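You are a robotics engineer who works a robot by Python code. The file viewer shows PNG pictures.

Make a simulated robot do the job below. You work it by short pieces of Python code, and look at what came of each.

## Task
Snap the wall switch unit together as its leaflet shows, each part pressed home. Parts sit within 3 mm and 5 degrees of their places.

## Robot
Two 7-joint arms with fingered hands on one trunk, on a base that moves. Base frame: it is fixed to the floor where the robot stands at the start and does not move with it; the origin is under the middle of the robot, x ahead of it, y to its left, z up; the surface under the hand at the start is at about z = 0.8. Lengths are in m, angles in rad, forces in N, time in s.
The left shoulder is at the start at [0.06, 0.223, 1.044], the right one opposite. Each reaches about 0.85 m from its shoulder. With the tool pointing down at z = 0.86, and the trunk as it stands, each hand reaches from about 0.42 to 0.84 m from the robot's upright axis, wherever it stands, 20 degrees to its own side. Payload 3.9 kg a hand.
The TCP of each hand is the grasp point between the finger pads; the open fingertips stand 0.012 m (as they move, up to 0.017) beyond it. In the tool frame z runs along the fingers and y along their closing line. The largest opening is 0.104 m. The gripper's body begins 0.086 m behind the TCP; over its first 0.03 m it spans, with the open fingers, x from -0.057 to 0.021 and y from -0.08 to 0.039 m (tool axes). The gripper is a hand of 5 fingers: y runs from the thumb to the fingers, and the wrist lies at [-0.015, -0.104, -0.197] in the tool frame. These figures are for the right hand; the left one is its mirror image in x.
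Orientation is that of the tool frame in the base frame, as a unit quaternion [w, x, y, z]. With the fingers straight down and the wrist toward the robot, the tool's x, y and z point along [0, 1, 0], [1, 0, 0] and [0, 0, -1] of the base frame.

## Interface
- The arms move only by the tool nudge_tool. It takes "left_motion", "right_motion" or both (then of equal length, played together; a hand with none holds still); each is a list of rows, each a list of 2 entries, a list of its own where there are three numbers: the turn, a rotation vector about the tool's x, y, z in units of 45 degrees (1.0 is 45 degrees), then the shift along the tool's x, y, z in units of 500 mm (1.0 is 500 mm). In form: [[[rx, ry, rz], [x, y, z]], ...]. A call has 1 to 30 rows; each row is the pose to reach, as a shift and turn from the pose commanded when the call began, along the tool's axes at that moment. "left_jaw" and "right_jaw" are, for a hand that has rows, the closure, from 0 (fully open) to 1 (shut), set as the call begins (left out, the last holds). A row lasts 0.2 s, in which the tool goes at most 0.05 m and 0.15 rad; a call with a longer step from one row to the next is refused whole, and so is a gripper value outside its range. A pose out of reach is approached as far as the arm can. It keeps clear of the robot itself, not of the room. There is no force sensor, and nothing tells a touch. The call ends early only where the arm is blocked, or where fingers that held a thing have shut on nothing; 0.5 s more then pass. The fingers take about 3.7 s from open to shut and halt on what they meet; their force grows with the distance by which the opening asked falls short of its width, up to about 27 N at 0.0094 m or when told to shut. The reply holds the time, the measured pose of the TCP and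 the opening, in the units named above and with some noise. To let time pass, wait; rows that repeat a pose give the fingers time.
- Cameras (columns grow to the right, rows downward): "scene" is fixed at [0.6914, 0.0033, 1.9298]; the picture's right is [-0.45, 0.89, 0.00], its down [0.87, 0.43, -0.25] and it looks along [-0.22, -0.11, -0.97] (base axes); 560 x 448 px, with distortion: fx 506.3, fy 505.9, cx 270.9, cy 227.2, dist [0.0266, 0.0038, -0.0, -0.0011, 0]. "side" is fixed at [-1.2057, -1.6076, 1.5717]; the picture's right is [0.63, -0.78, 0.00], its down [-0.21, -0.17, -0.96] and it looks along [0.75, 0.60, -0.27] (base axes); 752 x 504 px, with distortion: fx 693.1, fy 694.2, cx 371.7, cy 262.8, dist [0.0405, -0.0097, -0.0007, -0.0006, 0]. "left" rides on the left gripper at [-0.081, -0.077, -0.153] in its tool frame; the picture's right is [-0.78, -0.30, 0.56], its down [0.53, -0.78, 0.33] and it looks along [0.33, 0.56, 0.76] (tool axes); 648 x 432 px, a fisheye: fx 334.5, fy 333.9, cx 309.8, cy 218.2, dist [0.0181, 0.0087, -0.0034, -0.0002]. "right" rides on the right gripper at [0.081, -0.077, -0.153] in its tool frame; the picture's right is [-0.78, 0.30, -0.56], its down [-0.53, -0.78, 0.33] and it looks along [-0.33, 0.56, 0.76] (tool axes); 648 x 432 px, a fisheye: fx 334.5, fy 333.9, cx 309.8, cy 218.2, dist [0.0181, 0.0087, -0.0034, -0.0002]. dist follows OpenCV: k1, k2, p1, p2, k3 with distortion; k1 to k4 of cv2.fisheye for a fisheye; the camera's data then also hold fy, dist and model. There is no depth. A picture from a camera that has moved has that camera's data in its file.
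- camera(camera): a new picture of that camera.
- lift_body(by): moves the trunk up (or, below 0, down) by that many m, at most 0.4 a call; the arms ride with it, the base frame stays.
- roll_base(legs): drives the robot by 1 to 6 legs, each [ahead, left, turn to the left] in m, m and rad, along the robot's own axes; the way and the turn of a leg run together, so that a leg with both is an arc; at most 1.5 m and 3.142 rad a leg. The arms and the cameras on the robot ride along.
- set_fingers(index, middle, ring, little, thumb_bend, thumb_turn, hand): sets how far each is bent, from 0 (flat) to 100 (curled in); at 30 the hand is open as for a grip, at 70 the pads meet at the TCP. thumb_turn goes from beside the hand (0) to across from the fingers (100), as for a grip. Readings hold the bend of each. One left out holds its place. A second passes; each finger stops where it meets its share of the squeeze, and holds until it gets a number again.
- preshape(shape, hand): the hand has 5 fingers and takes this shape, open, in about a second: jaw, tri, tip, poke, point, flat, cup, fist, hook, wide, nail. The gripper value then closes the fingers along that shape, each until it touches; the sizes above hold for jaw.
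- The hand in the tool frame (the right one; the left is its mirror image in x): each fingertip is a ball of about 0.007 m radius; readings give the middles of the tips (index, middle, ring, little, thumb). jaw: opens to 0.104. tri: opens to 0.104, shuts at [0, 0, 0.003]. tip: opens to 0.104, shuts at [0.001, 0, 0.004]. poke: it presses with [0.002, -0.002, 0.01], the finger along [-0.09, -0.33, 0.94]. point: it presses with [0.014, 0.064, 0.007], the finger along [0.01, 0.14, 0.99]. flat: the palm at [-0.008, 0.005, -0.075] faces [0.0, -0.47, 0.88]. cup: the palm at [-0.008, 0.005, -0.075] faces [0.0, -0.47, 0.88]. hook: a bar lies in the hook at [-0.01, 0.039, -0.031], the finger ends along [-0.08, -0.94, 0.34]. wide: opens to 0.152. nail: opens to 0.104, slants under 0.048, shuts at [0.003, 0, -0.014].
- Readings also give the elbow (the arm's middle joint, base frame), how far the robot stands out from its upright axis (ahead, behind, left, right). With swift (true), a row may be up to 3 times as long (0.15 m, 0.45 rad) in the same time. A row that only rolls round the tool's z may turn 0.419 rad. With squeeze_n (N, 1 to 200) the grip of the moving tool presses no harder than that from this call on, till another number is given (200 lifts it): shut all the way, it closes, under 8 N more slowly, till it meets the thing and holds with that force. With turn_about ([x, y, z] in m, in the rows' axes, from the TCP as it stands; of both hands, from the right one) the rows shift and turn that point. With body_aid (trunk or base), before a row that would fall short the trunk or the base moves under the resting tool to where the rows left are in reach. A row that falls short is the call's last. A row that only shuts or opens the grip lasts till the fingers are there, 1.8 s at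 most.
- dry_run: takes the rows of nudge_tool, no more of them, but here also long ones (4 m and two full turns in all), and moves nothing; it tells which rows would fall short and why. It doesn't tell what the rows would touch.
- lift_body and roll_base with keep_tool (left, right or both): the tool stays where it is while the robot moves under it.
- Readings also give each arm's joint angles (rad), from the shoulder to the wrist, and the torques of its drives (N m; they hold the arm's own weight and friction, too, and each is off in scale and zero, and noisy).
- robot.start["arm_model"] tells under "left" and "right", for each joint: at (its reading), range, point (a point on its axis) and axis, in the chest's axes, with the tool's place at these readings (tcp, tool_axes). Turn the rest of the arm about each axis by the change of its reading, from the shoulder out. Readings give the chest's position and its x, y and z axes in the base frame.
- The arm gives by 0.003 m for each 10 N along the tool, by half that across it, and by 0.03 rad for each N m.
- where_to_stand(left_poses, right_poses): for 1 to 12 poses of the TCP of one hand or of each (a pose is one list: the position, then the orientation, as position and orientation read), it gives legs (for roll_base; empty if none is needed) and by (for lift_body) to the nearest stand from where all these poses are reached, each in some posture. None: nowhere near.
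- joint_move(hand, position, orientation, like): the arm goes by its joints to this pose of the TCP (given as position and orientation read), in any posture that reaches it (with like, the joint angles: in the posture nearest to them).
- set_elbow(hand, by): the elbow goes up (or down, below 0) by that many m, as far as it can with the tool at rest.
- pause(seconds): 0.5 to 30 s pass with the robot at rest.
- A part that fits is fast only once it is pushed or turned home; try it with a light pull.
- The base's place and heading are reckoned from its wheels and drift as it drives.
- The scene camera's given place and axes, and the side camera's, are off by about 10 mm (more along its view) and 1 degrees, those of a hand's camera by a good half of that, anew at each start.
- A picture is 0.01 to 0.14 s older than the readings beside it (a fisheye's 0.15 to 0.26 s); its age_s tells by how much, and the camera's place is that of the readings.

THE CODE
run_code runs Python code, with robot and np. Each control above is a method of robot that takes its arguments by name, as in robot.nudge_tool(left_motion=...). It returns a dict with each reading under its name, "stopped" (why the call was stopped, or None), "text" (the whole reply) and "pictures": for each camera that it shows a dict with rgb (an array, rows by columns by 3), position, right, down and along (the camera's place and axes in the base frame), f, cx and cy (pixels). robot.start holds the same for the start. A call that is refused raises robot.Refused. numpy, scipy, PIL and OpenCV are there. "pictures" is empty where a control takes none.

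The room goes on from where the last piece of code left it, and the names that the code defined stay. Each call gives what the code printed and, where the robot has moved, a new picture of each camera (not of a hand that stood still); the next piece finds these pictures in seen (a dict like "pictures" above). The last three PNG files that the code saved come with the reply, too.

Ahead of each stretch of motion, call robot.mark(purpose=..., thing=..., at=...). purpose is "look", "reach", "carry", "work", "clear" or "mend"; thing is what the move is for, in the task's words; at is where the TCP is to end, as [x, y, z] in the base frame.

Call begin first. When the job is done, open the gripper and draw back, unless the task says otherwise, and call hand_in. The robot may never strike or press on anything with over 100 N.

Request:
begin()

```text
The code runs in /workdir/runs/start0.
t: 0.0
left_position: [0.5532, 0.0131, 1.066]
left_orientation: [-0.001, 0.707, 0.707, 0.0]
left_width: 0.1037
left_shape: jaw
left_bend: [30.0, 30.0, 30.0, 30.0, 30.0, 97.0]
left_fingertips: [[-0.0058, 0.0573, 0.003], [0.0115, 0.0588, 0.0051], [0.0283, 0.0604, -0.0005], [0.0436, 0.0568, -0.0186], [-0.0001, -0.0593, 0.0021]]
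left_joint angles: [2.072, 0.288, -1.3, 1.517, -1.892, 1.723, -1.979]
left_joint torques: [17.48, -0.23, 5.35, -2.95, -0.69, -0.41, -0.07]
left_elbow: [0.3577, 0.2975, 1.1508]
right_position: [0.4167, -0.418, 1.0147]
right_orientation: [-0.001, 0.708, 0.707, -0.001]
right_width: 0.1035
right_shape: jaw
right_bend: [30.0, 30.0, 30.0, 30.0, 30.0, 97.0]
right_fingertips: [[0.0062, 0.0576, 0.0031], [-0.0112, 0.0597, 0.0045], [-0.0276, 0.0587, -0.0005], [-0.0432, 0.0571, -0.0197], [0.0001, -0.0586, 0.0019]]
right_joint angles: [0.621, 1.885, -0.073, 2.032, 1.737, -1.189, 0.449]
right_joint torques: [5.2, 15.43, 5.94, -2.56, -0.25, 0.58, 0.02]
right_elbow: [0.0355, -0.5348, 1.1422]
trunk travel left (down, up): [-0.169, 0.222]
robot x, y, heading: [0.0016, 0.0029, 0.002]
stands out: [0.629, 0.426, 0.366, 0.611]
chest position: [0.0216, -0.0016, 1.0504]
chest axes: [[0.9843, 0.0003, -0.1768], [0.0, 1.0, 0.0018], [0.1768, -0.0018, 0.9842]]
at 0 s; pictures: scene, right, left, side
```

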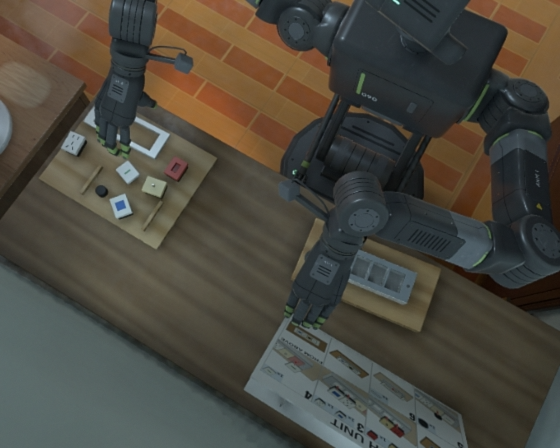

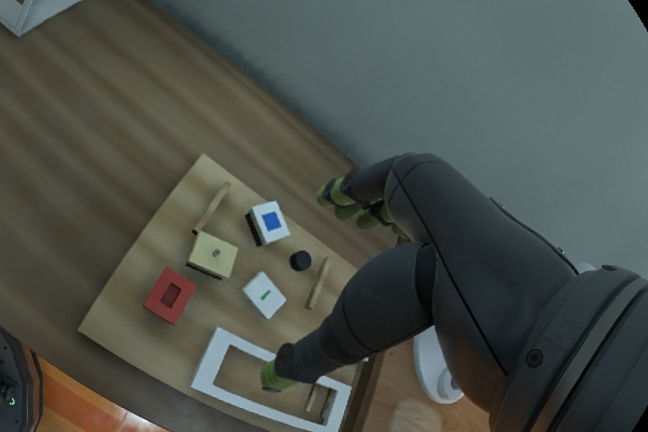

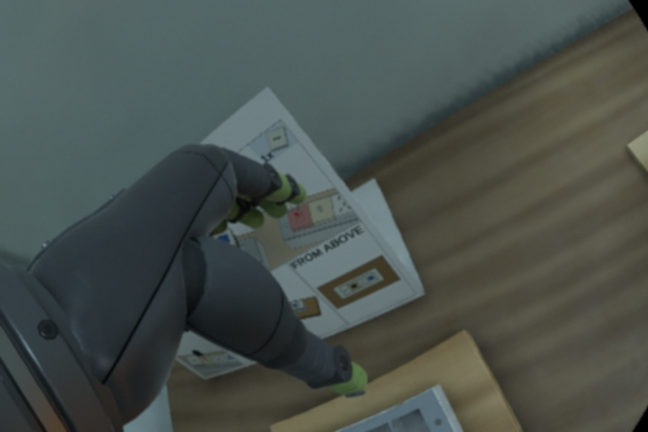

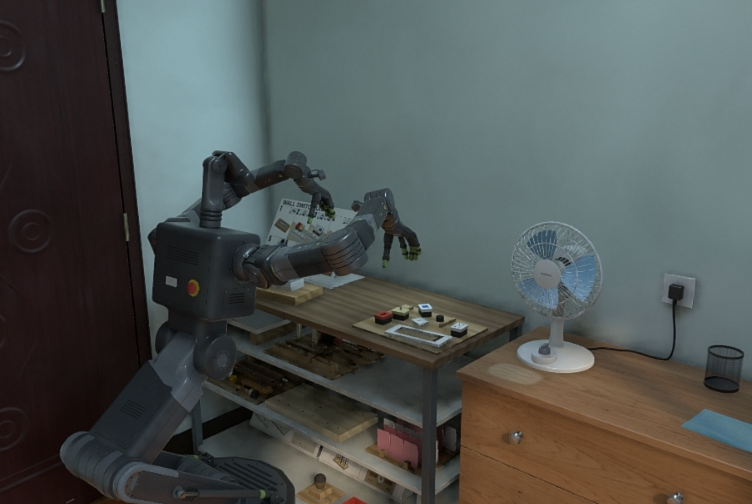

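```python
import cv2, os
from PIL import Image
print(os.getcwd(), os.listdir('.'))
print(robot.start.keys())
P=robot.start['pictures']
for k,v in P.items():
    print(k,{a:(b if a!='rgb' else b.shape) for a,b in v.items()})
def crop(p,x0,y0,x1,y1,s,name,rot=0):
    im=p['rgb'] if isinstance(p,dict) else p
    im=Image.fromarray(im[y0:y1,x0:x1]).resize((int((x1-x0)*s),int((y1-y0)*s)),Image.LANCZOS)
    if rot: im=im.rotate(rot,expand=True)
    im.save(name)
crop(P['scene'],230,290,480,448,5,'a.png',180)
crop(P['scene'],20,80,240,260,5,'b.png')
crop(P['left'],160,70,440,400,3.5,'c.png')
print(robot.start['arm_model'])
```

```text
/workdir/runs/start0 ['now.json', '.link', '.new', '.mark', '.shown', 'printed.txt', 'pics']
dict_keys(['stopped', 'text', 't', 'left_position', 'left_orientation', 'left_width', 'left_shape', 'left_bend', 'left_fingertips', 'left_joint angles', 'left_joint torques', 'left_elbow', 'right_position', 'right_orientation', 'right_width', 'right_shape', 'right_bend', 'right_fingertips', 'right_joint angles', 'right_joint torques', 'right_elbow', 'trunk travel left (down, up)', 'robot x, y, heading', 'stands out', 'chest position', 'chest axes', 'pictures', 'arm_model'])
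scene {'position': array([0.6914, 0.0033, 1.9298]), 'right': array([-0.4472,  0.8945,  0.    ]), 'down': array([ 0.8659,  0.4329, -0.2508]), 'along': array([-0.2243, -0.1121, -0.968 ]), 'f': 506.3, 'cx': 270.9, 'cy': 227.2, 'fy': 505.9, 'dist': array([ 0.0266,  0.0038, -0.    , -0.0011,  0.    ]), 'model': 'radial', 'age_s': 0.078, 'rgb': (448, 560, 3)}
right {'position': array([ 0.3398, -0.3363,  1.1666]), 'right': array([ 0.2967, -0.7776,  0.5544]), 'down': array([-0.7771, -0.534 , -0.3331]), 'along': array([ 0.555 , -0.3321, -0.7627]), 'f': 334.5, 'cx': 309.8, 'cy': 218.2, 'fy': 333.9, 'dist': array([ 0.0181,  0.0087, -0.0034, -0.0002]), 'model': 'fisheye', 'age_s': 0.228, 'rgb': (432, 648, 3)}
left {'position': array([ 0.4772, -0.0678,  1.2187]), 'right': array([-0.2966, -0.7751, -0.5579]), 'down': array([-0.7774,  0.5353, -0.3304]), 'along': array([ 0.5548,  0.3357, -0.7613]), 'f': 334.5, 'cx': 309.8, 'cy': 218.2, 'fy': 333.9, 'dist': array([ 0.0181,  0.0087, -0.0034, -0.0002]), 'model': 'fisheye', 'age_s': 0.196, 'rgb': (432, 648, 3)}
side {'position': array([-1.2057, -1.6076,  1.5717]), 'right': array([ 0.6275, -0.7786,  0.    ]), 'down': array([-0.2116, -0.1705, -0.9624]), 'along': array([ 0.7493,  0.6038, -0.2718]), 'f': 693.1, 'cx': 371.7, 'cy': 262.8, 'fy': 694.2, 'dist': array([ 0.0405, -0.0097, -0.0007, -0.0006,  0.    ]), 'model': 'radial', 'age_s': 0.061, 'rgb': (504, 752, 3)}
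{'left': {'at': [2.07153, 0.28798, -1.2994, 1.51704, -1.89141, 1.72194, -1.97868], 'range': [[-1.15192, 2.96706], [-0.40143, 2.56563], [-2.56563, 2.56563], [0.03491, 2.51327], [-2.86234, 2.86234], [-2.00713, 2.00713], [-3.00197, 3.00197]], 'point': [[0.0385, 0.1554, 0.0002], [0.0386, 0.2249, 0.0], [0.1212, 0.2529, 0.0453], [0.3162, 0.2997, 0.1584], [0.3479, 0.2186, 0.2052], [0.3798, 0.0322, 0.2859], [0.4202, 0.0321, 0.2485]], 'axis': [[-0.0003, -1.0, 0.0018], [-0.4812, 0.0017, 0.8766], [-0.8406, -0.2845, -0.4609], [0.5302, -0.2586, -0.8075], [-0.1555, 0.9065, -0.3924], [0.6239, 0.3981, 0.6725], [-0.7337, 0.0021, 0.6794]], 'slides': [False, False, False, False, False, False, False], 'tcp': [0.5176, 0.0167, 0.1103], 'tool_axes': [[0.0004, 1.0, -0.0027], [0.9842, 0.0001, 0.1771], [0.1771, -0.0027, -0.9842]]}, 'right': {'at': [0.62186, 1.8853, -0.07278, 2.03069, 1.73625, -1.18857, 0.44803], 'range': [[-1.15192, 2.96706], [-0.40143, 2.56563], [-2.56563, 2.56563], [0.03491, 2.51327], [-2.86234, 2.86234], [-2.00713, 2.00713], [-3.00197, 3.00197]], 'point': [[0.0384, -0.1517, 0.0007], [0.0384, -0.2212, 0.0008], [0.0206, -0.3146, 0.0257], [-0.0038, -0.533, 0.0942], [0.082, -0.5113, 0.1382], [0.2551, -0.4285, 0.212], [0.2955, -0.4286, 0.1746]], 'axis': [[-0.0003, -1.0, 0.0018], [-0.812, -0.0008, -0.5837], [-0.1809, -0.9504, 0.2529], [-0.4945, 0.3102, 0.812], [0.8421, 0.4023, 0.3592], [0.2938, -0.9007, 0.3201], [0.7338, -0.0021, -0.6794]], 'slides': [False, False, False, False, False, False, False], 'tcp': [0.3929, -0.414, 0.0364], 'tool_axes': [[0.0006, 1.0, -0.0025], [0.9842, -0.0001, 0.1772], [0.1772, -0.0026, -0.9842]]}}
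at 0 s; pictures: a.png, b.png, c.png
```

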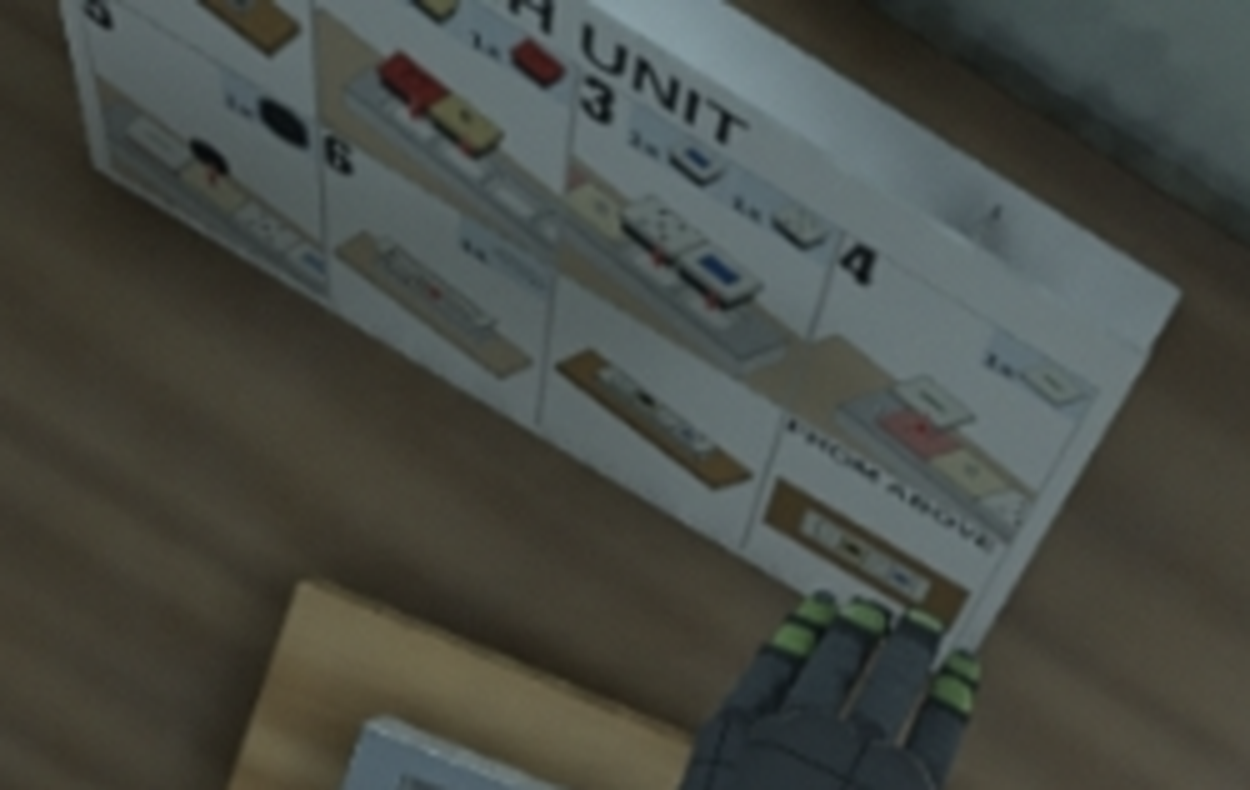

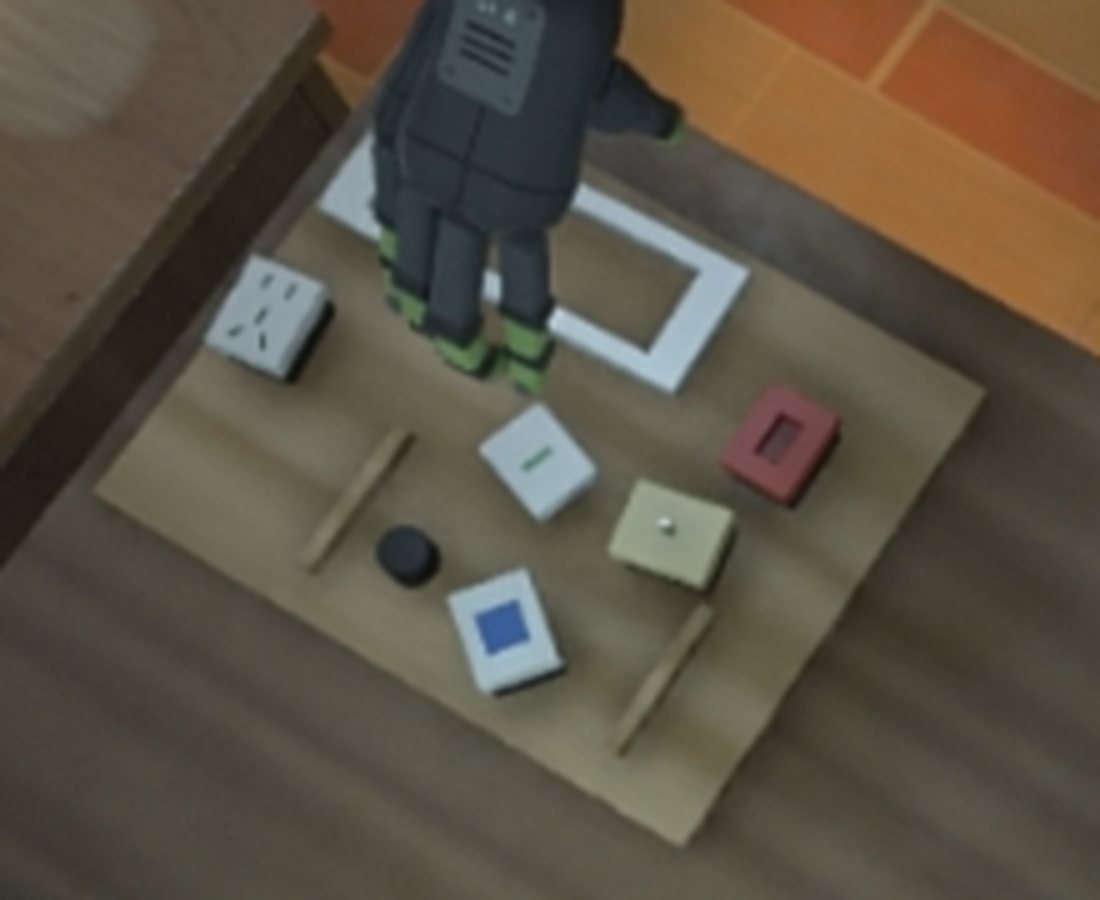

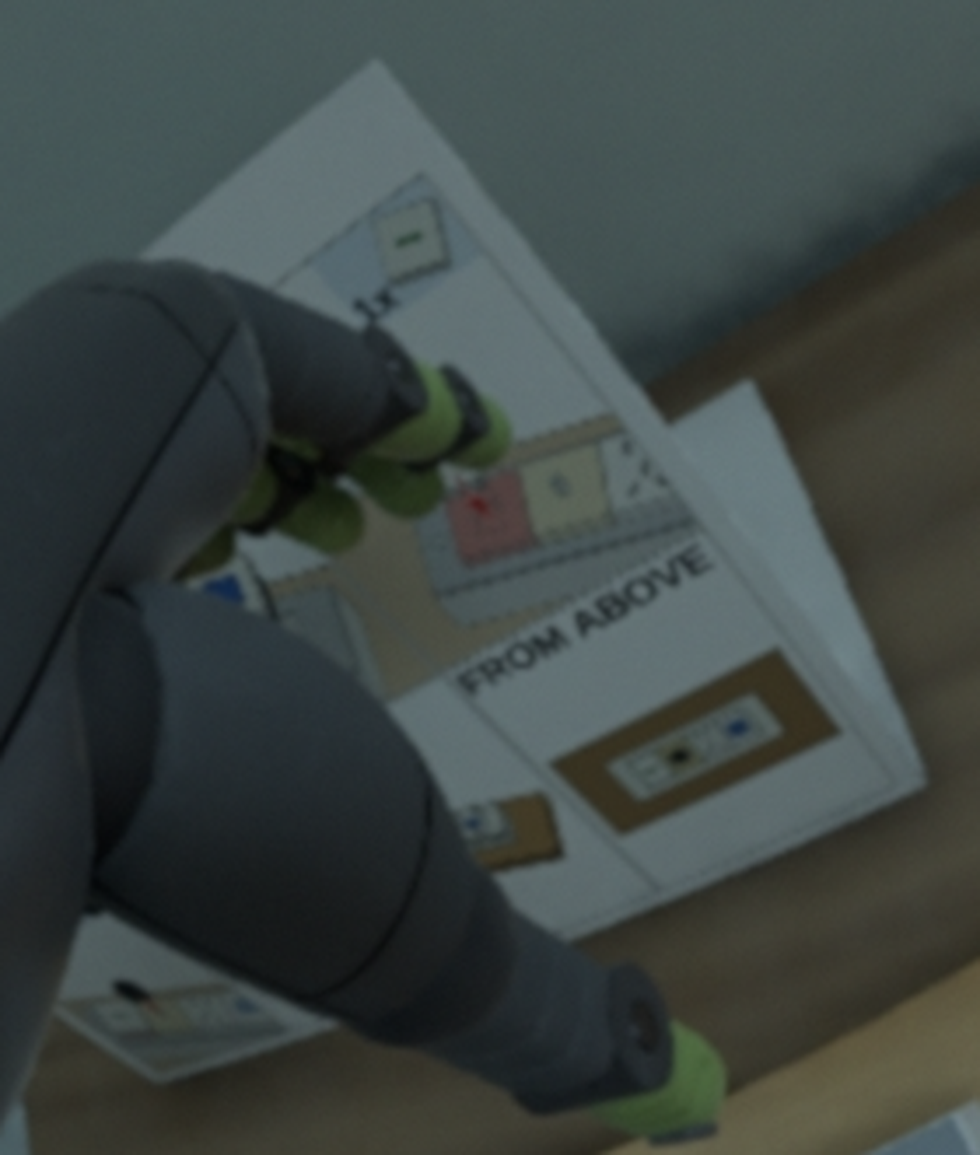

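```python
from scipy.spatial.transform import Rotation as Rot
def snap(cam,n=1):
    acc=None
    for i in range(n):
        r=robot.camera(camera=cam); p=r['pictures'][cam]
        a=p['rgb'].astype(np.float32)
        acc=a if acc is None else acc+a
    p=dict(p); p['f32']=acc/n; p['rgb']=np.clip(acc/n+.5,0,255).astype(np.uint8); p['read']={k:v for k,v in r.items() if k!='pictures'}
    return p
S0=snap('scene',16); D0=snap('side',16); L0=snap('left',12); R0=snap('right',12)
print(S0['read'])
def crop(p,x0,y0,x1,y1,s,name,rot=0,gain=1.0):
    im=(p['f32'] if 'f32' in p else p['rgb'].astype(np.float32)) if isinstance(p,dict) else p.astype(np.float32)
    im=cv2.resize(im[y0:y1,x0:x1],None,fx=s,fy=s,interpolation=cv2.INTER_CUBIC)*gain
    im=Image.fromarray(np.clip(im,0,255).astype(np.uint8))
    if rot: im=im.rotate(rot,expand=True)
    im.save(name)
crop(S0,230,290,480,448,5,'a.png',180,2.0)
crop(D0,230,170,510,370,5,'b.png',0,1.5)
crop(S0,280,210,460,340,7,'c.png',0,1.5)
```

```text
{'stopped': None, 'text': 'taken', 'taken': ''}
at 0 s; pictures: a.png, b.png, c.png
```

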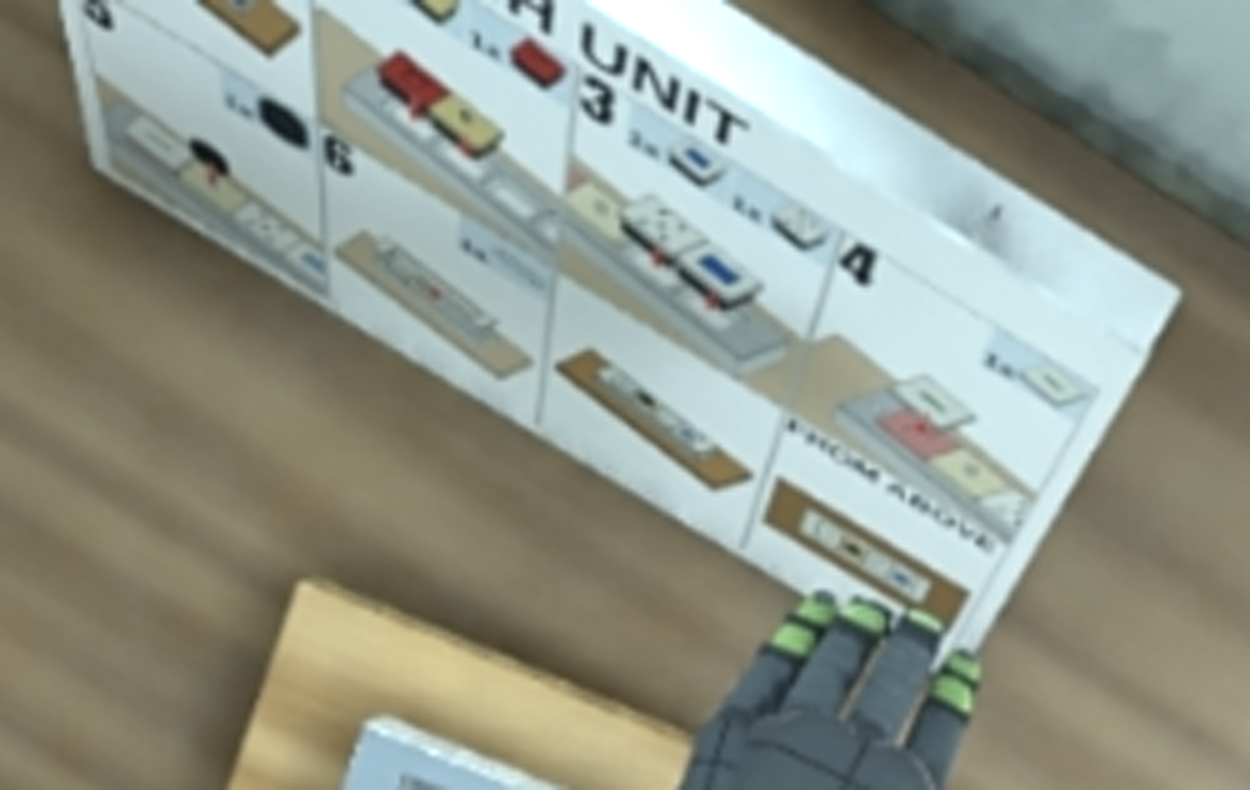

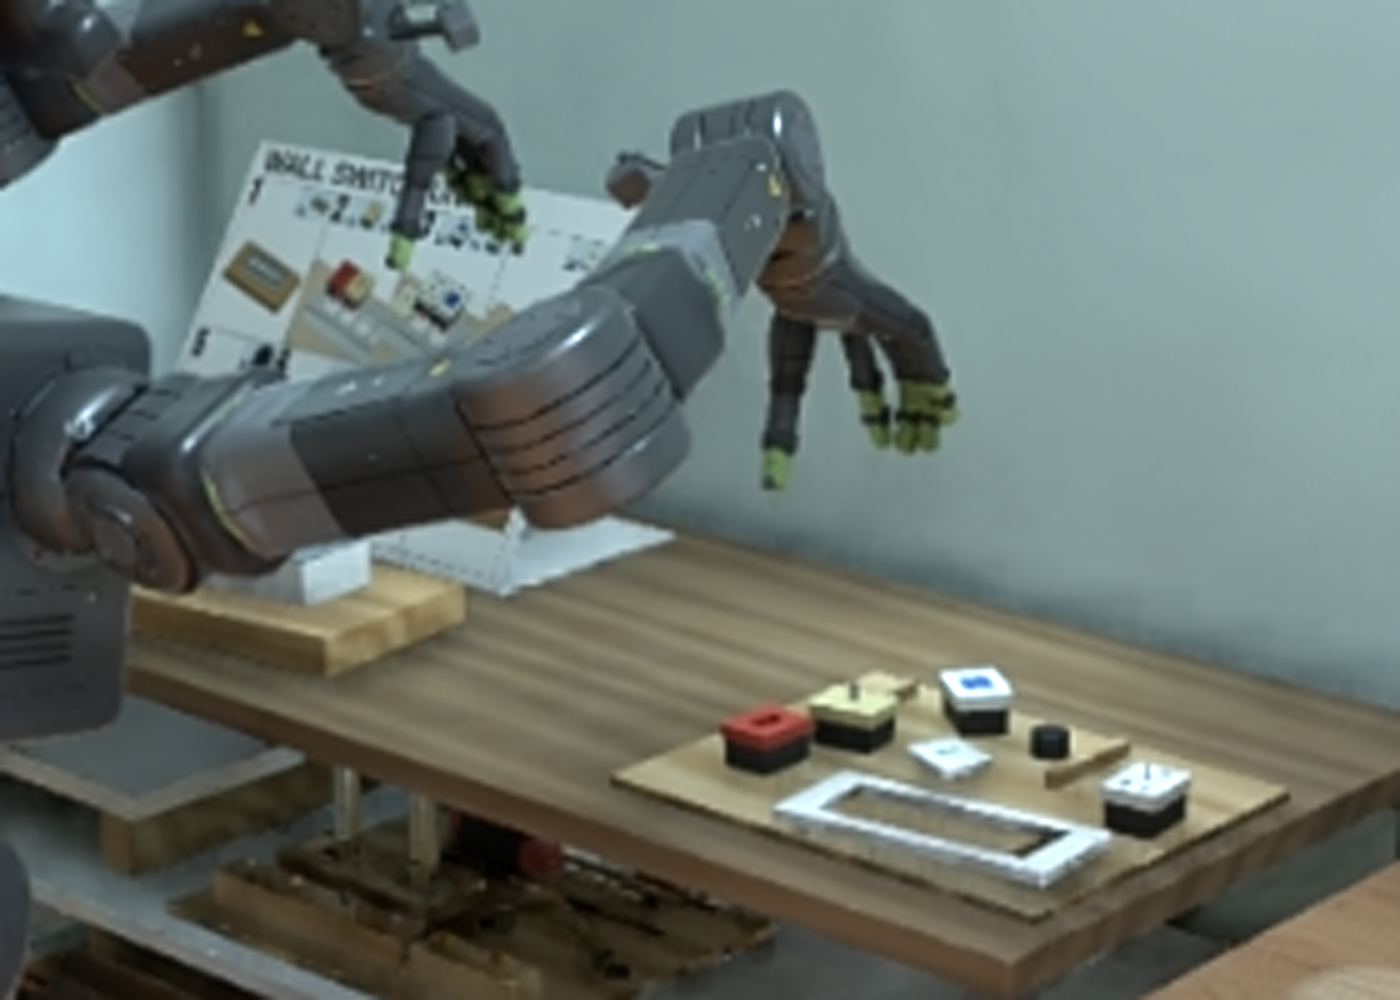

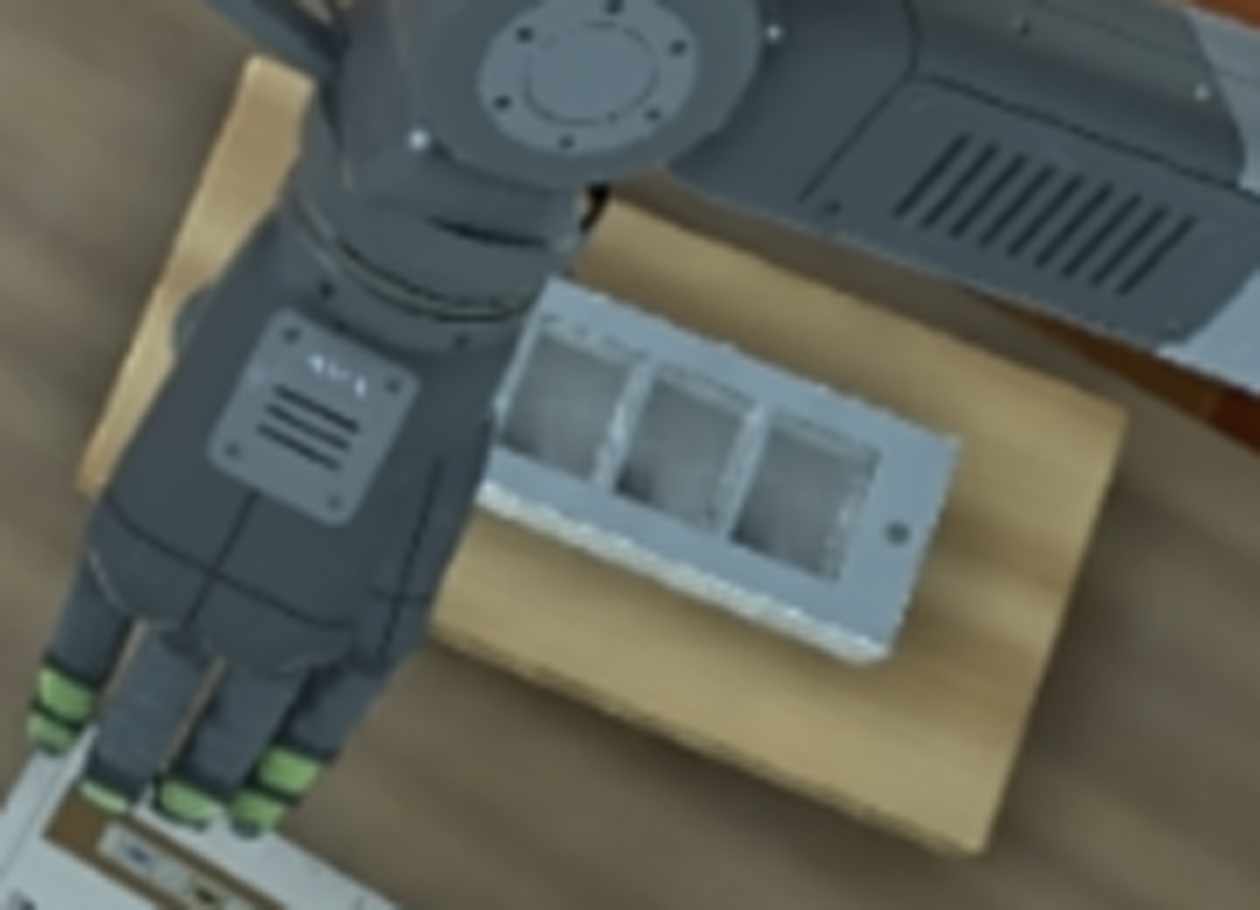

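```python
def camR(p):
    R=np.stack([p['right'],p['down'],p['along']],1)
    U,_,Vt=np.linalg.svd(R); return U@Vt
def K(p): return np.array([[p['f'],0,p['cx']],[0,p['fy'],p['cy']],[0,0,1.]])
def proj(p,X):
    X=np.asarray(X,float); sh=X.shape[:-1]
    c=(X.reshape(-1,3)-p['position'])@camR(p)
    d=p['dist']
    if p['model']=='fisheye':
        r=np.hypot(c[:,0],c[:,1])+1e-12; th=np.arctan2(r,c[:,2]); t2=th*th
        td=th*(1+t2*(d[0]+t2*(d[1]+t2*(d[2]+t2*d[3]))))
        x=c[:,0]/r*td; y=c[:,1]/r*td
    else:
        a=c[:,0]/c[:,2]; b=c[:,1]/c[:,2]; r2=a*a+b*b; k=1+r2*(d[0]+r2*(d[1]+r2*d[4]))
        x=a*k+2*d[2]*a*b+d[3]*(r2+2*a*a); y=b*k+d[2]*(r2+2*b*b)+2*d[3]*a*b
    return np.stack([x*p['f']+p['cx'],y*p['fy']+p['cy']],-1).reshape(*sh,2)
def ray(p,uv):
    uv=np.asarray(uv,float); sh=uv.shape[:-1]; q=uv.reshape(-1,1,2)
    if p['model']=='fisheye': n=cv2.fisheye.undistortPoints(q,K(p),np.array(p['dist'],float))
    else: n=cv2.undistortPoints(q,K(p),np.array(p['dist'],float))
    n=np.c_[n.reshape(-1,2),np.ones(len(q))]@camR(p).T
    n/=np.linalg.norm(n,axis=1,keepdims=True)
    return n.reshape(*sh,3)
def onz(p,uv,z):
    d=ray(p,uv); t=(z-p['position'][2])/d[...,2]
    return p['position']+d*t[...,None]
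def tri(obs):
    A=np.zeros((3,3)); b=np.zeros(3)
    for p,uv in obs:
        d=ray(p,uv); M=np.eye(3)-np.outer(d,d); A+=M; b+=M@p['position']
    X=np.linalg.solve(A,b)
    return X,[np.round(proj(p,X)-uv,1) for p,uv in obs]
def img(p): return p['f32'] if 'f32' in p else p['rgb'].astype(np.float32)
def plane(p,o,u,v,W,H):
    jj,ii=np.meshgrid(np.arange(W),np.arange(H))
    X=np.array(o)+jj[...,None]*np.array(u)+ii[...,None]*np.array(v)
    uv=proj(p,X).astype(np.float32)
    return cv2.remap(img(p),uv[...,0],uv[...,1],cv2.INTER_CUBIC)
def top(p,x0,x1,y0,y1,z,res=0.0004,gain=1.4,grid=0.02):
    W=int((y1-y0)/res);H=int((x1-x0)/res)
    im=np.clip(plane(p,[x1,y1,z],[0,-res,0],[-res,0,0],W,H)*gain,0,255).astype(np.uint8)
    if grid:
        for x in np.arange(np.ceil(x0/grid)*grid,x1,grid):
            r=int(round((x1-x)/res)); cv2.putText(im,'%.2f'%x,(0,r),0,.4,(255,255,0),1)
            for y in np.arange(np.ceil(y0/grid)*grid,y1,grid):
                c=int(round((y1-y)/res)); cv2.circle(im,(c,r),1,(255,255,0),-1)
        for y in np.arange(np.ceil(y0/grid)*grid,y1,grid):
            c=int(round((y1-y)/res)); cv2.putText(im,'%.2f'%y,(c-15,12),0,.4,(255,255,0),1)
    return im
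def save(im,n): Image.fromarray(np.clip(im,0,255).astype(np.uint8)).save(n)
np.set_printoptions(precision=4,suppress=True,linewidth=160)
save(top(S0,.30,.66,-.62,-.18,.83),'a.png')
save(top(R0,.30,.66,-.62,-.18,.83),'b.png')
crop(R0,70,140,400,432,4,'c.png',0,1.5)
# board corner, leaflet corners
print(tri([(S0,(291,279.5)),(L0,(465,330)),(D0,(323,287))]))
print(tri([(S0,(286,315)),(L0,(425,294)),(D0,(331,289))]))
print(tri([(S0,(216.5,158)),(R0,(79,328)),(D0,(352,325.5))]))
print(tri([(S0,(156.5,248.5)),(R0,(204,153)),(L0,(627,146))]))
print(tri([(S0,(250.5,378)),(L0,(267.5,87))]))
```

```text
(array([ 0.5128, -0.0217,  0.8234]), [array([ 6. , -1.4]), array([-0.1,  1.7]), array([4.4, 0.2])])
(array([0.583 , 0.0046, 0.7935]), [array([ 7.3, -1.5]), array([ 1.2, -0.5]), array([4.2, 0. ])])
(array([ 0.332 , -0.3076,  0.8039]), [array([5. , 0.6]), array([-1.3,  4.6]), array([ 4.4, -0.6])])
(array([ 0.5904, -0.3272,  0.8108]), [array([3.2, 0.9]), array([3.5, 1.5]), array([ 0.9, -1.8])])
(array([ 0.733 , -0.0101,  1.0659]), [array([1.6, 0.4]), array([ 2. , -2.3])])
at 0 s; pictures: a.png, b.png, c.png
```

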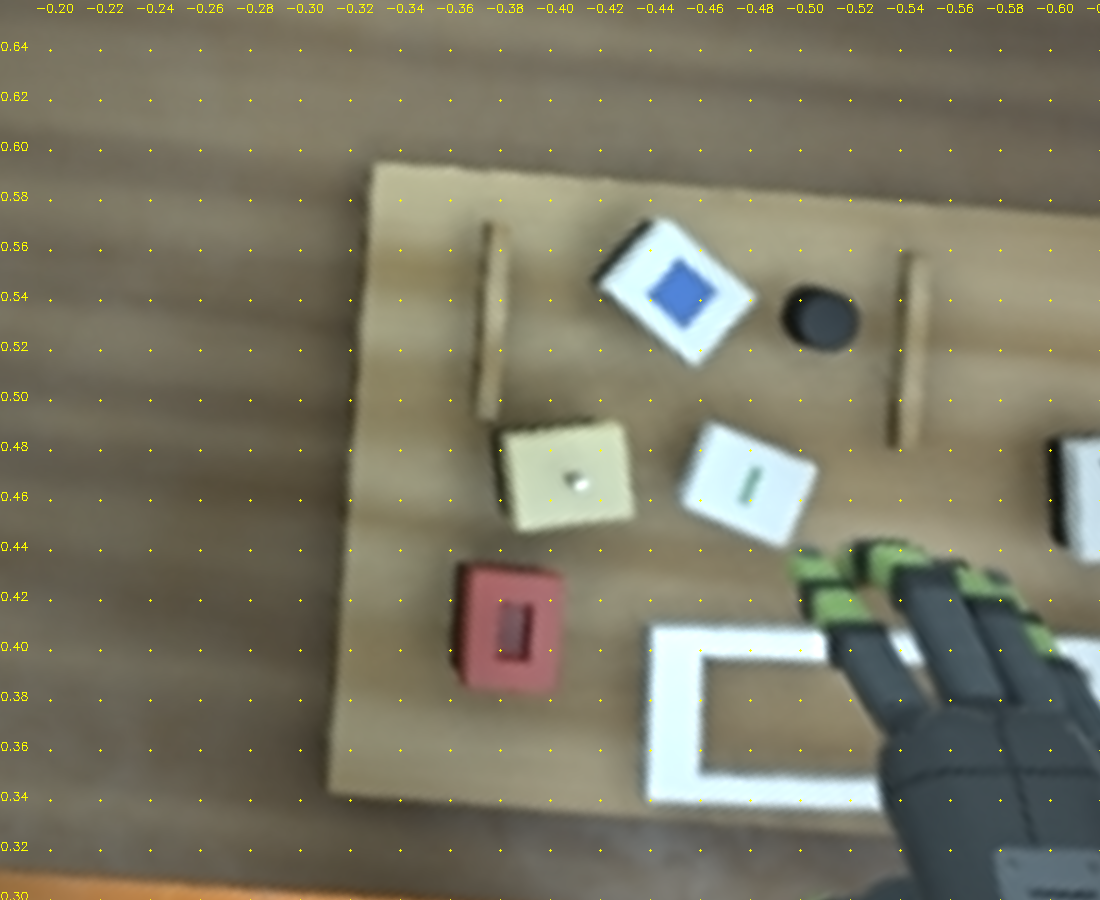

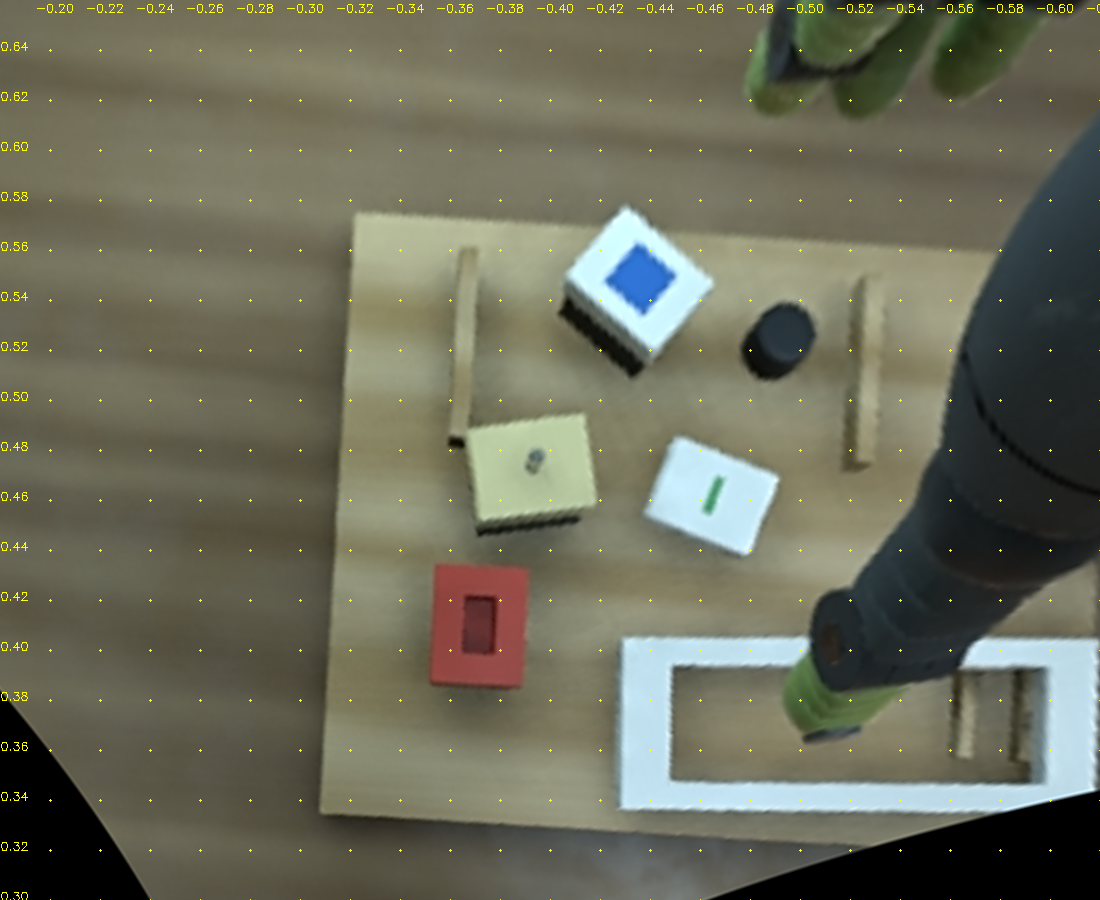

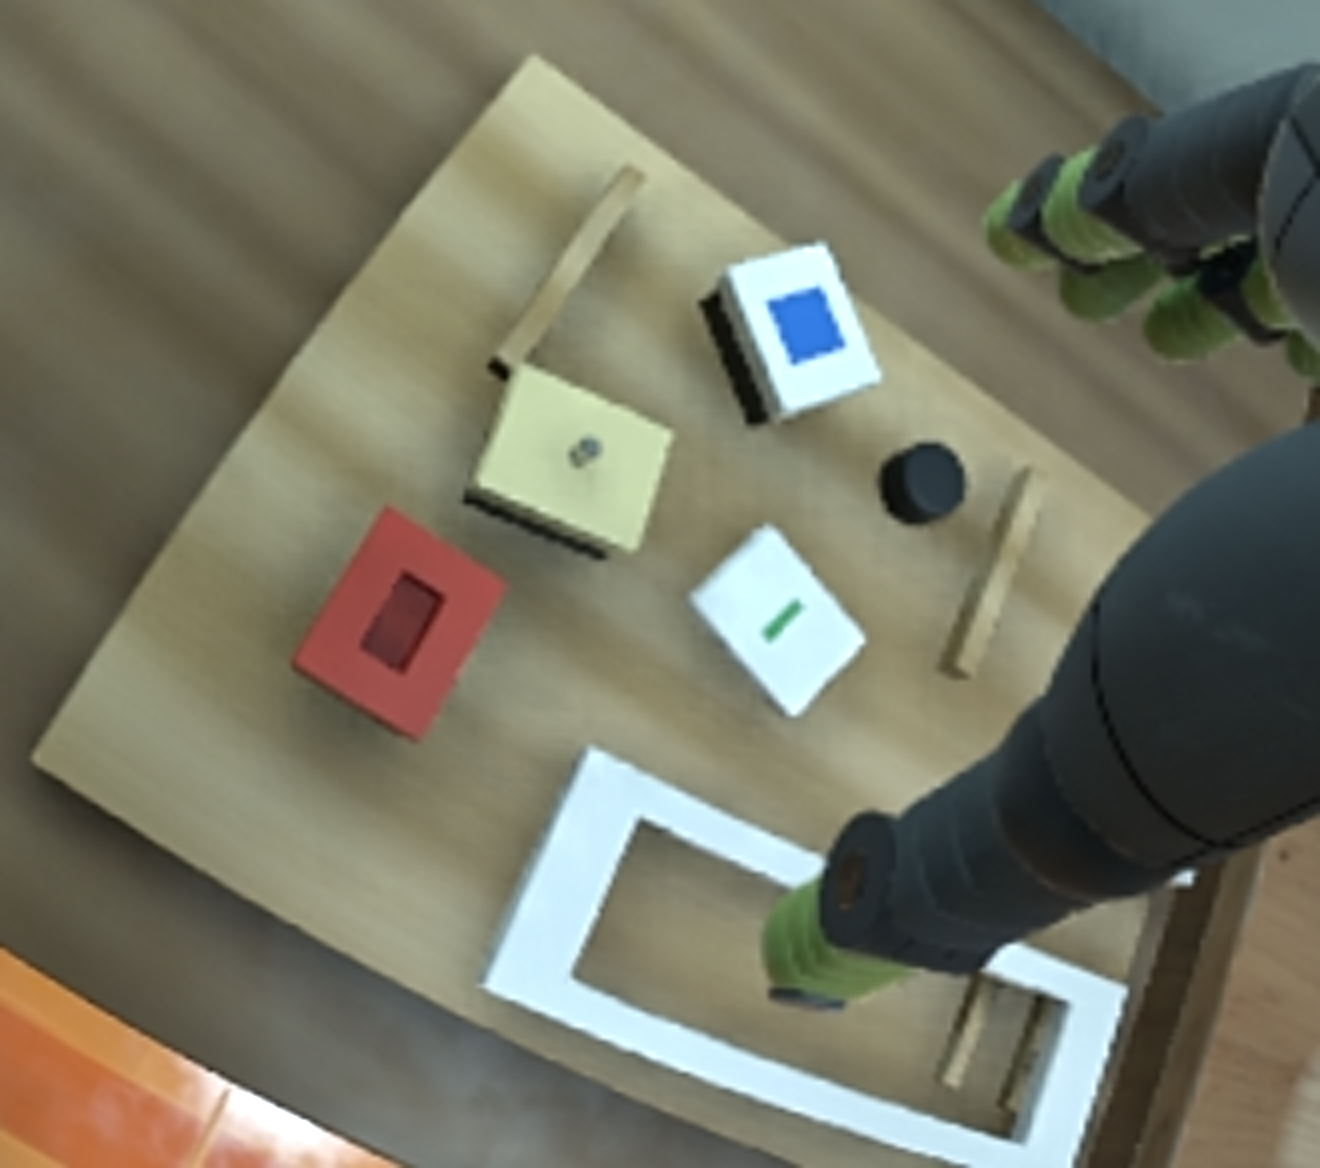

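```python
def quad(p,pts,W,H):
    # pts: pixel of TL,TR,BR,BL -> via undistorted rays
    n=ray(p,np.array(pts,float))@camR(p); n=(n[:,:2]/n[:,2:]).astype(np.float32)
    Hm=cv2.getPerspectiveTransform(np.float32([[0,0],[W,0],[W,H],[0,H]]),n)
    jj,ii=np.meshgrid(np.arange(W),np.arange(H))
    c=np.stack([jj,ii,np.ones_like(jj)],-1)@Hm.T; c=c/c[...,2:]
    uv=proj(p,c@camR(p).T+p['position']).astype(np.float32)
    return cv2.remap(img(p),uv[...,0],uv[...,1],cv2.INTER_CUBIC)
BR=onz(S0,np.array([286,315.]),.80);BL=onz(S0,np.array([461.3,414.5]),.80);TR=onz(S0,np.array([250.5,378.]),1.066)
print(BR,BL,TR)
W,H=1500,1050
save(plane(S0,TR+BL-BR,(BR-BL)/W,(BR-TR)/H,W,H)*2.0,'a.png')
BRl=onz(L0,np.array([425,294.]),.80);BLl=onz(L0,np.array([205,379.]),.80);TRl=onz(L0,np.array([267.5,87.]),1.066)
print(BRl,BLl,TRl)
save(plane(L0,TRl+BLl-BRl,(BRl-BLl)/W,(BRl-TRl)/H,W,H)*2.0,'b.png')
crop(D0,360,295,480,360,11,'c.png',0,1.2)
```

```text
[ 0.5937 -0.0083  0.8   ] [0.6135 0.4098 0.8   ] [ 0.7337 -0.0127  1.066 ]
[0.5816 0.0052 0.8   ] [0.6125 0.4361 0.8   ] [ 0.7321 -0.0075  1.066 ]
at 0 s; pictures: a.png, b.png, c.png
```

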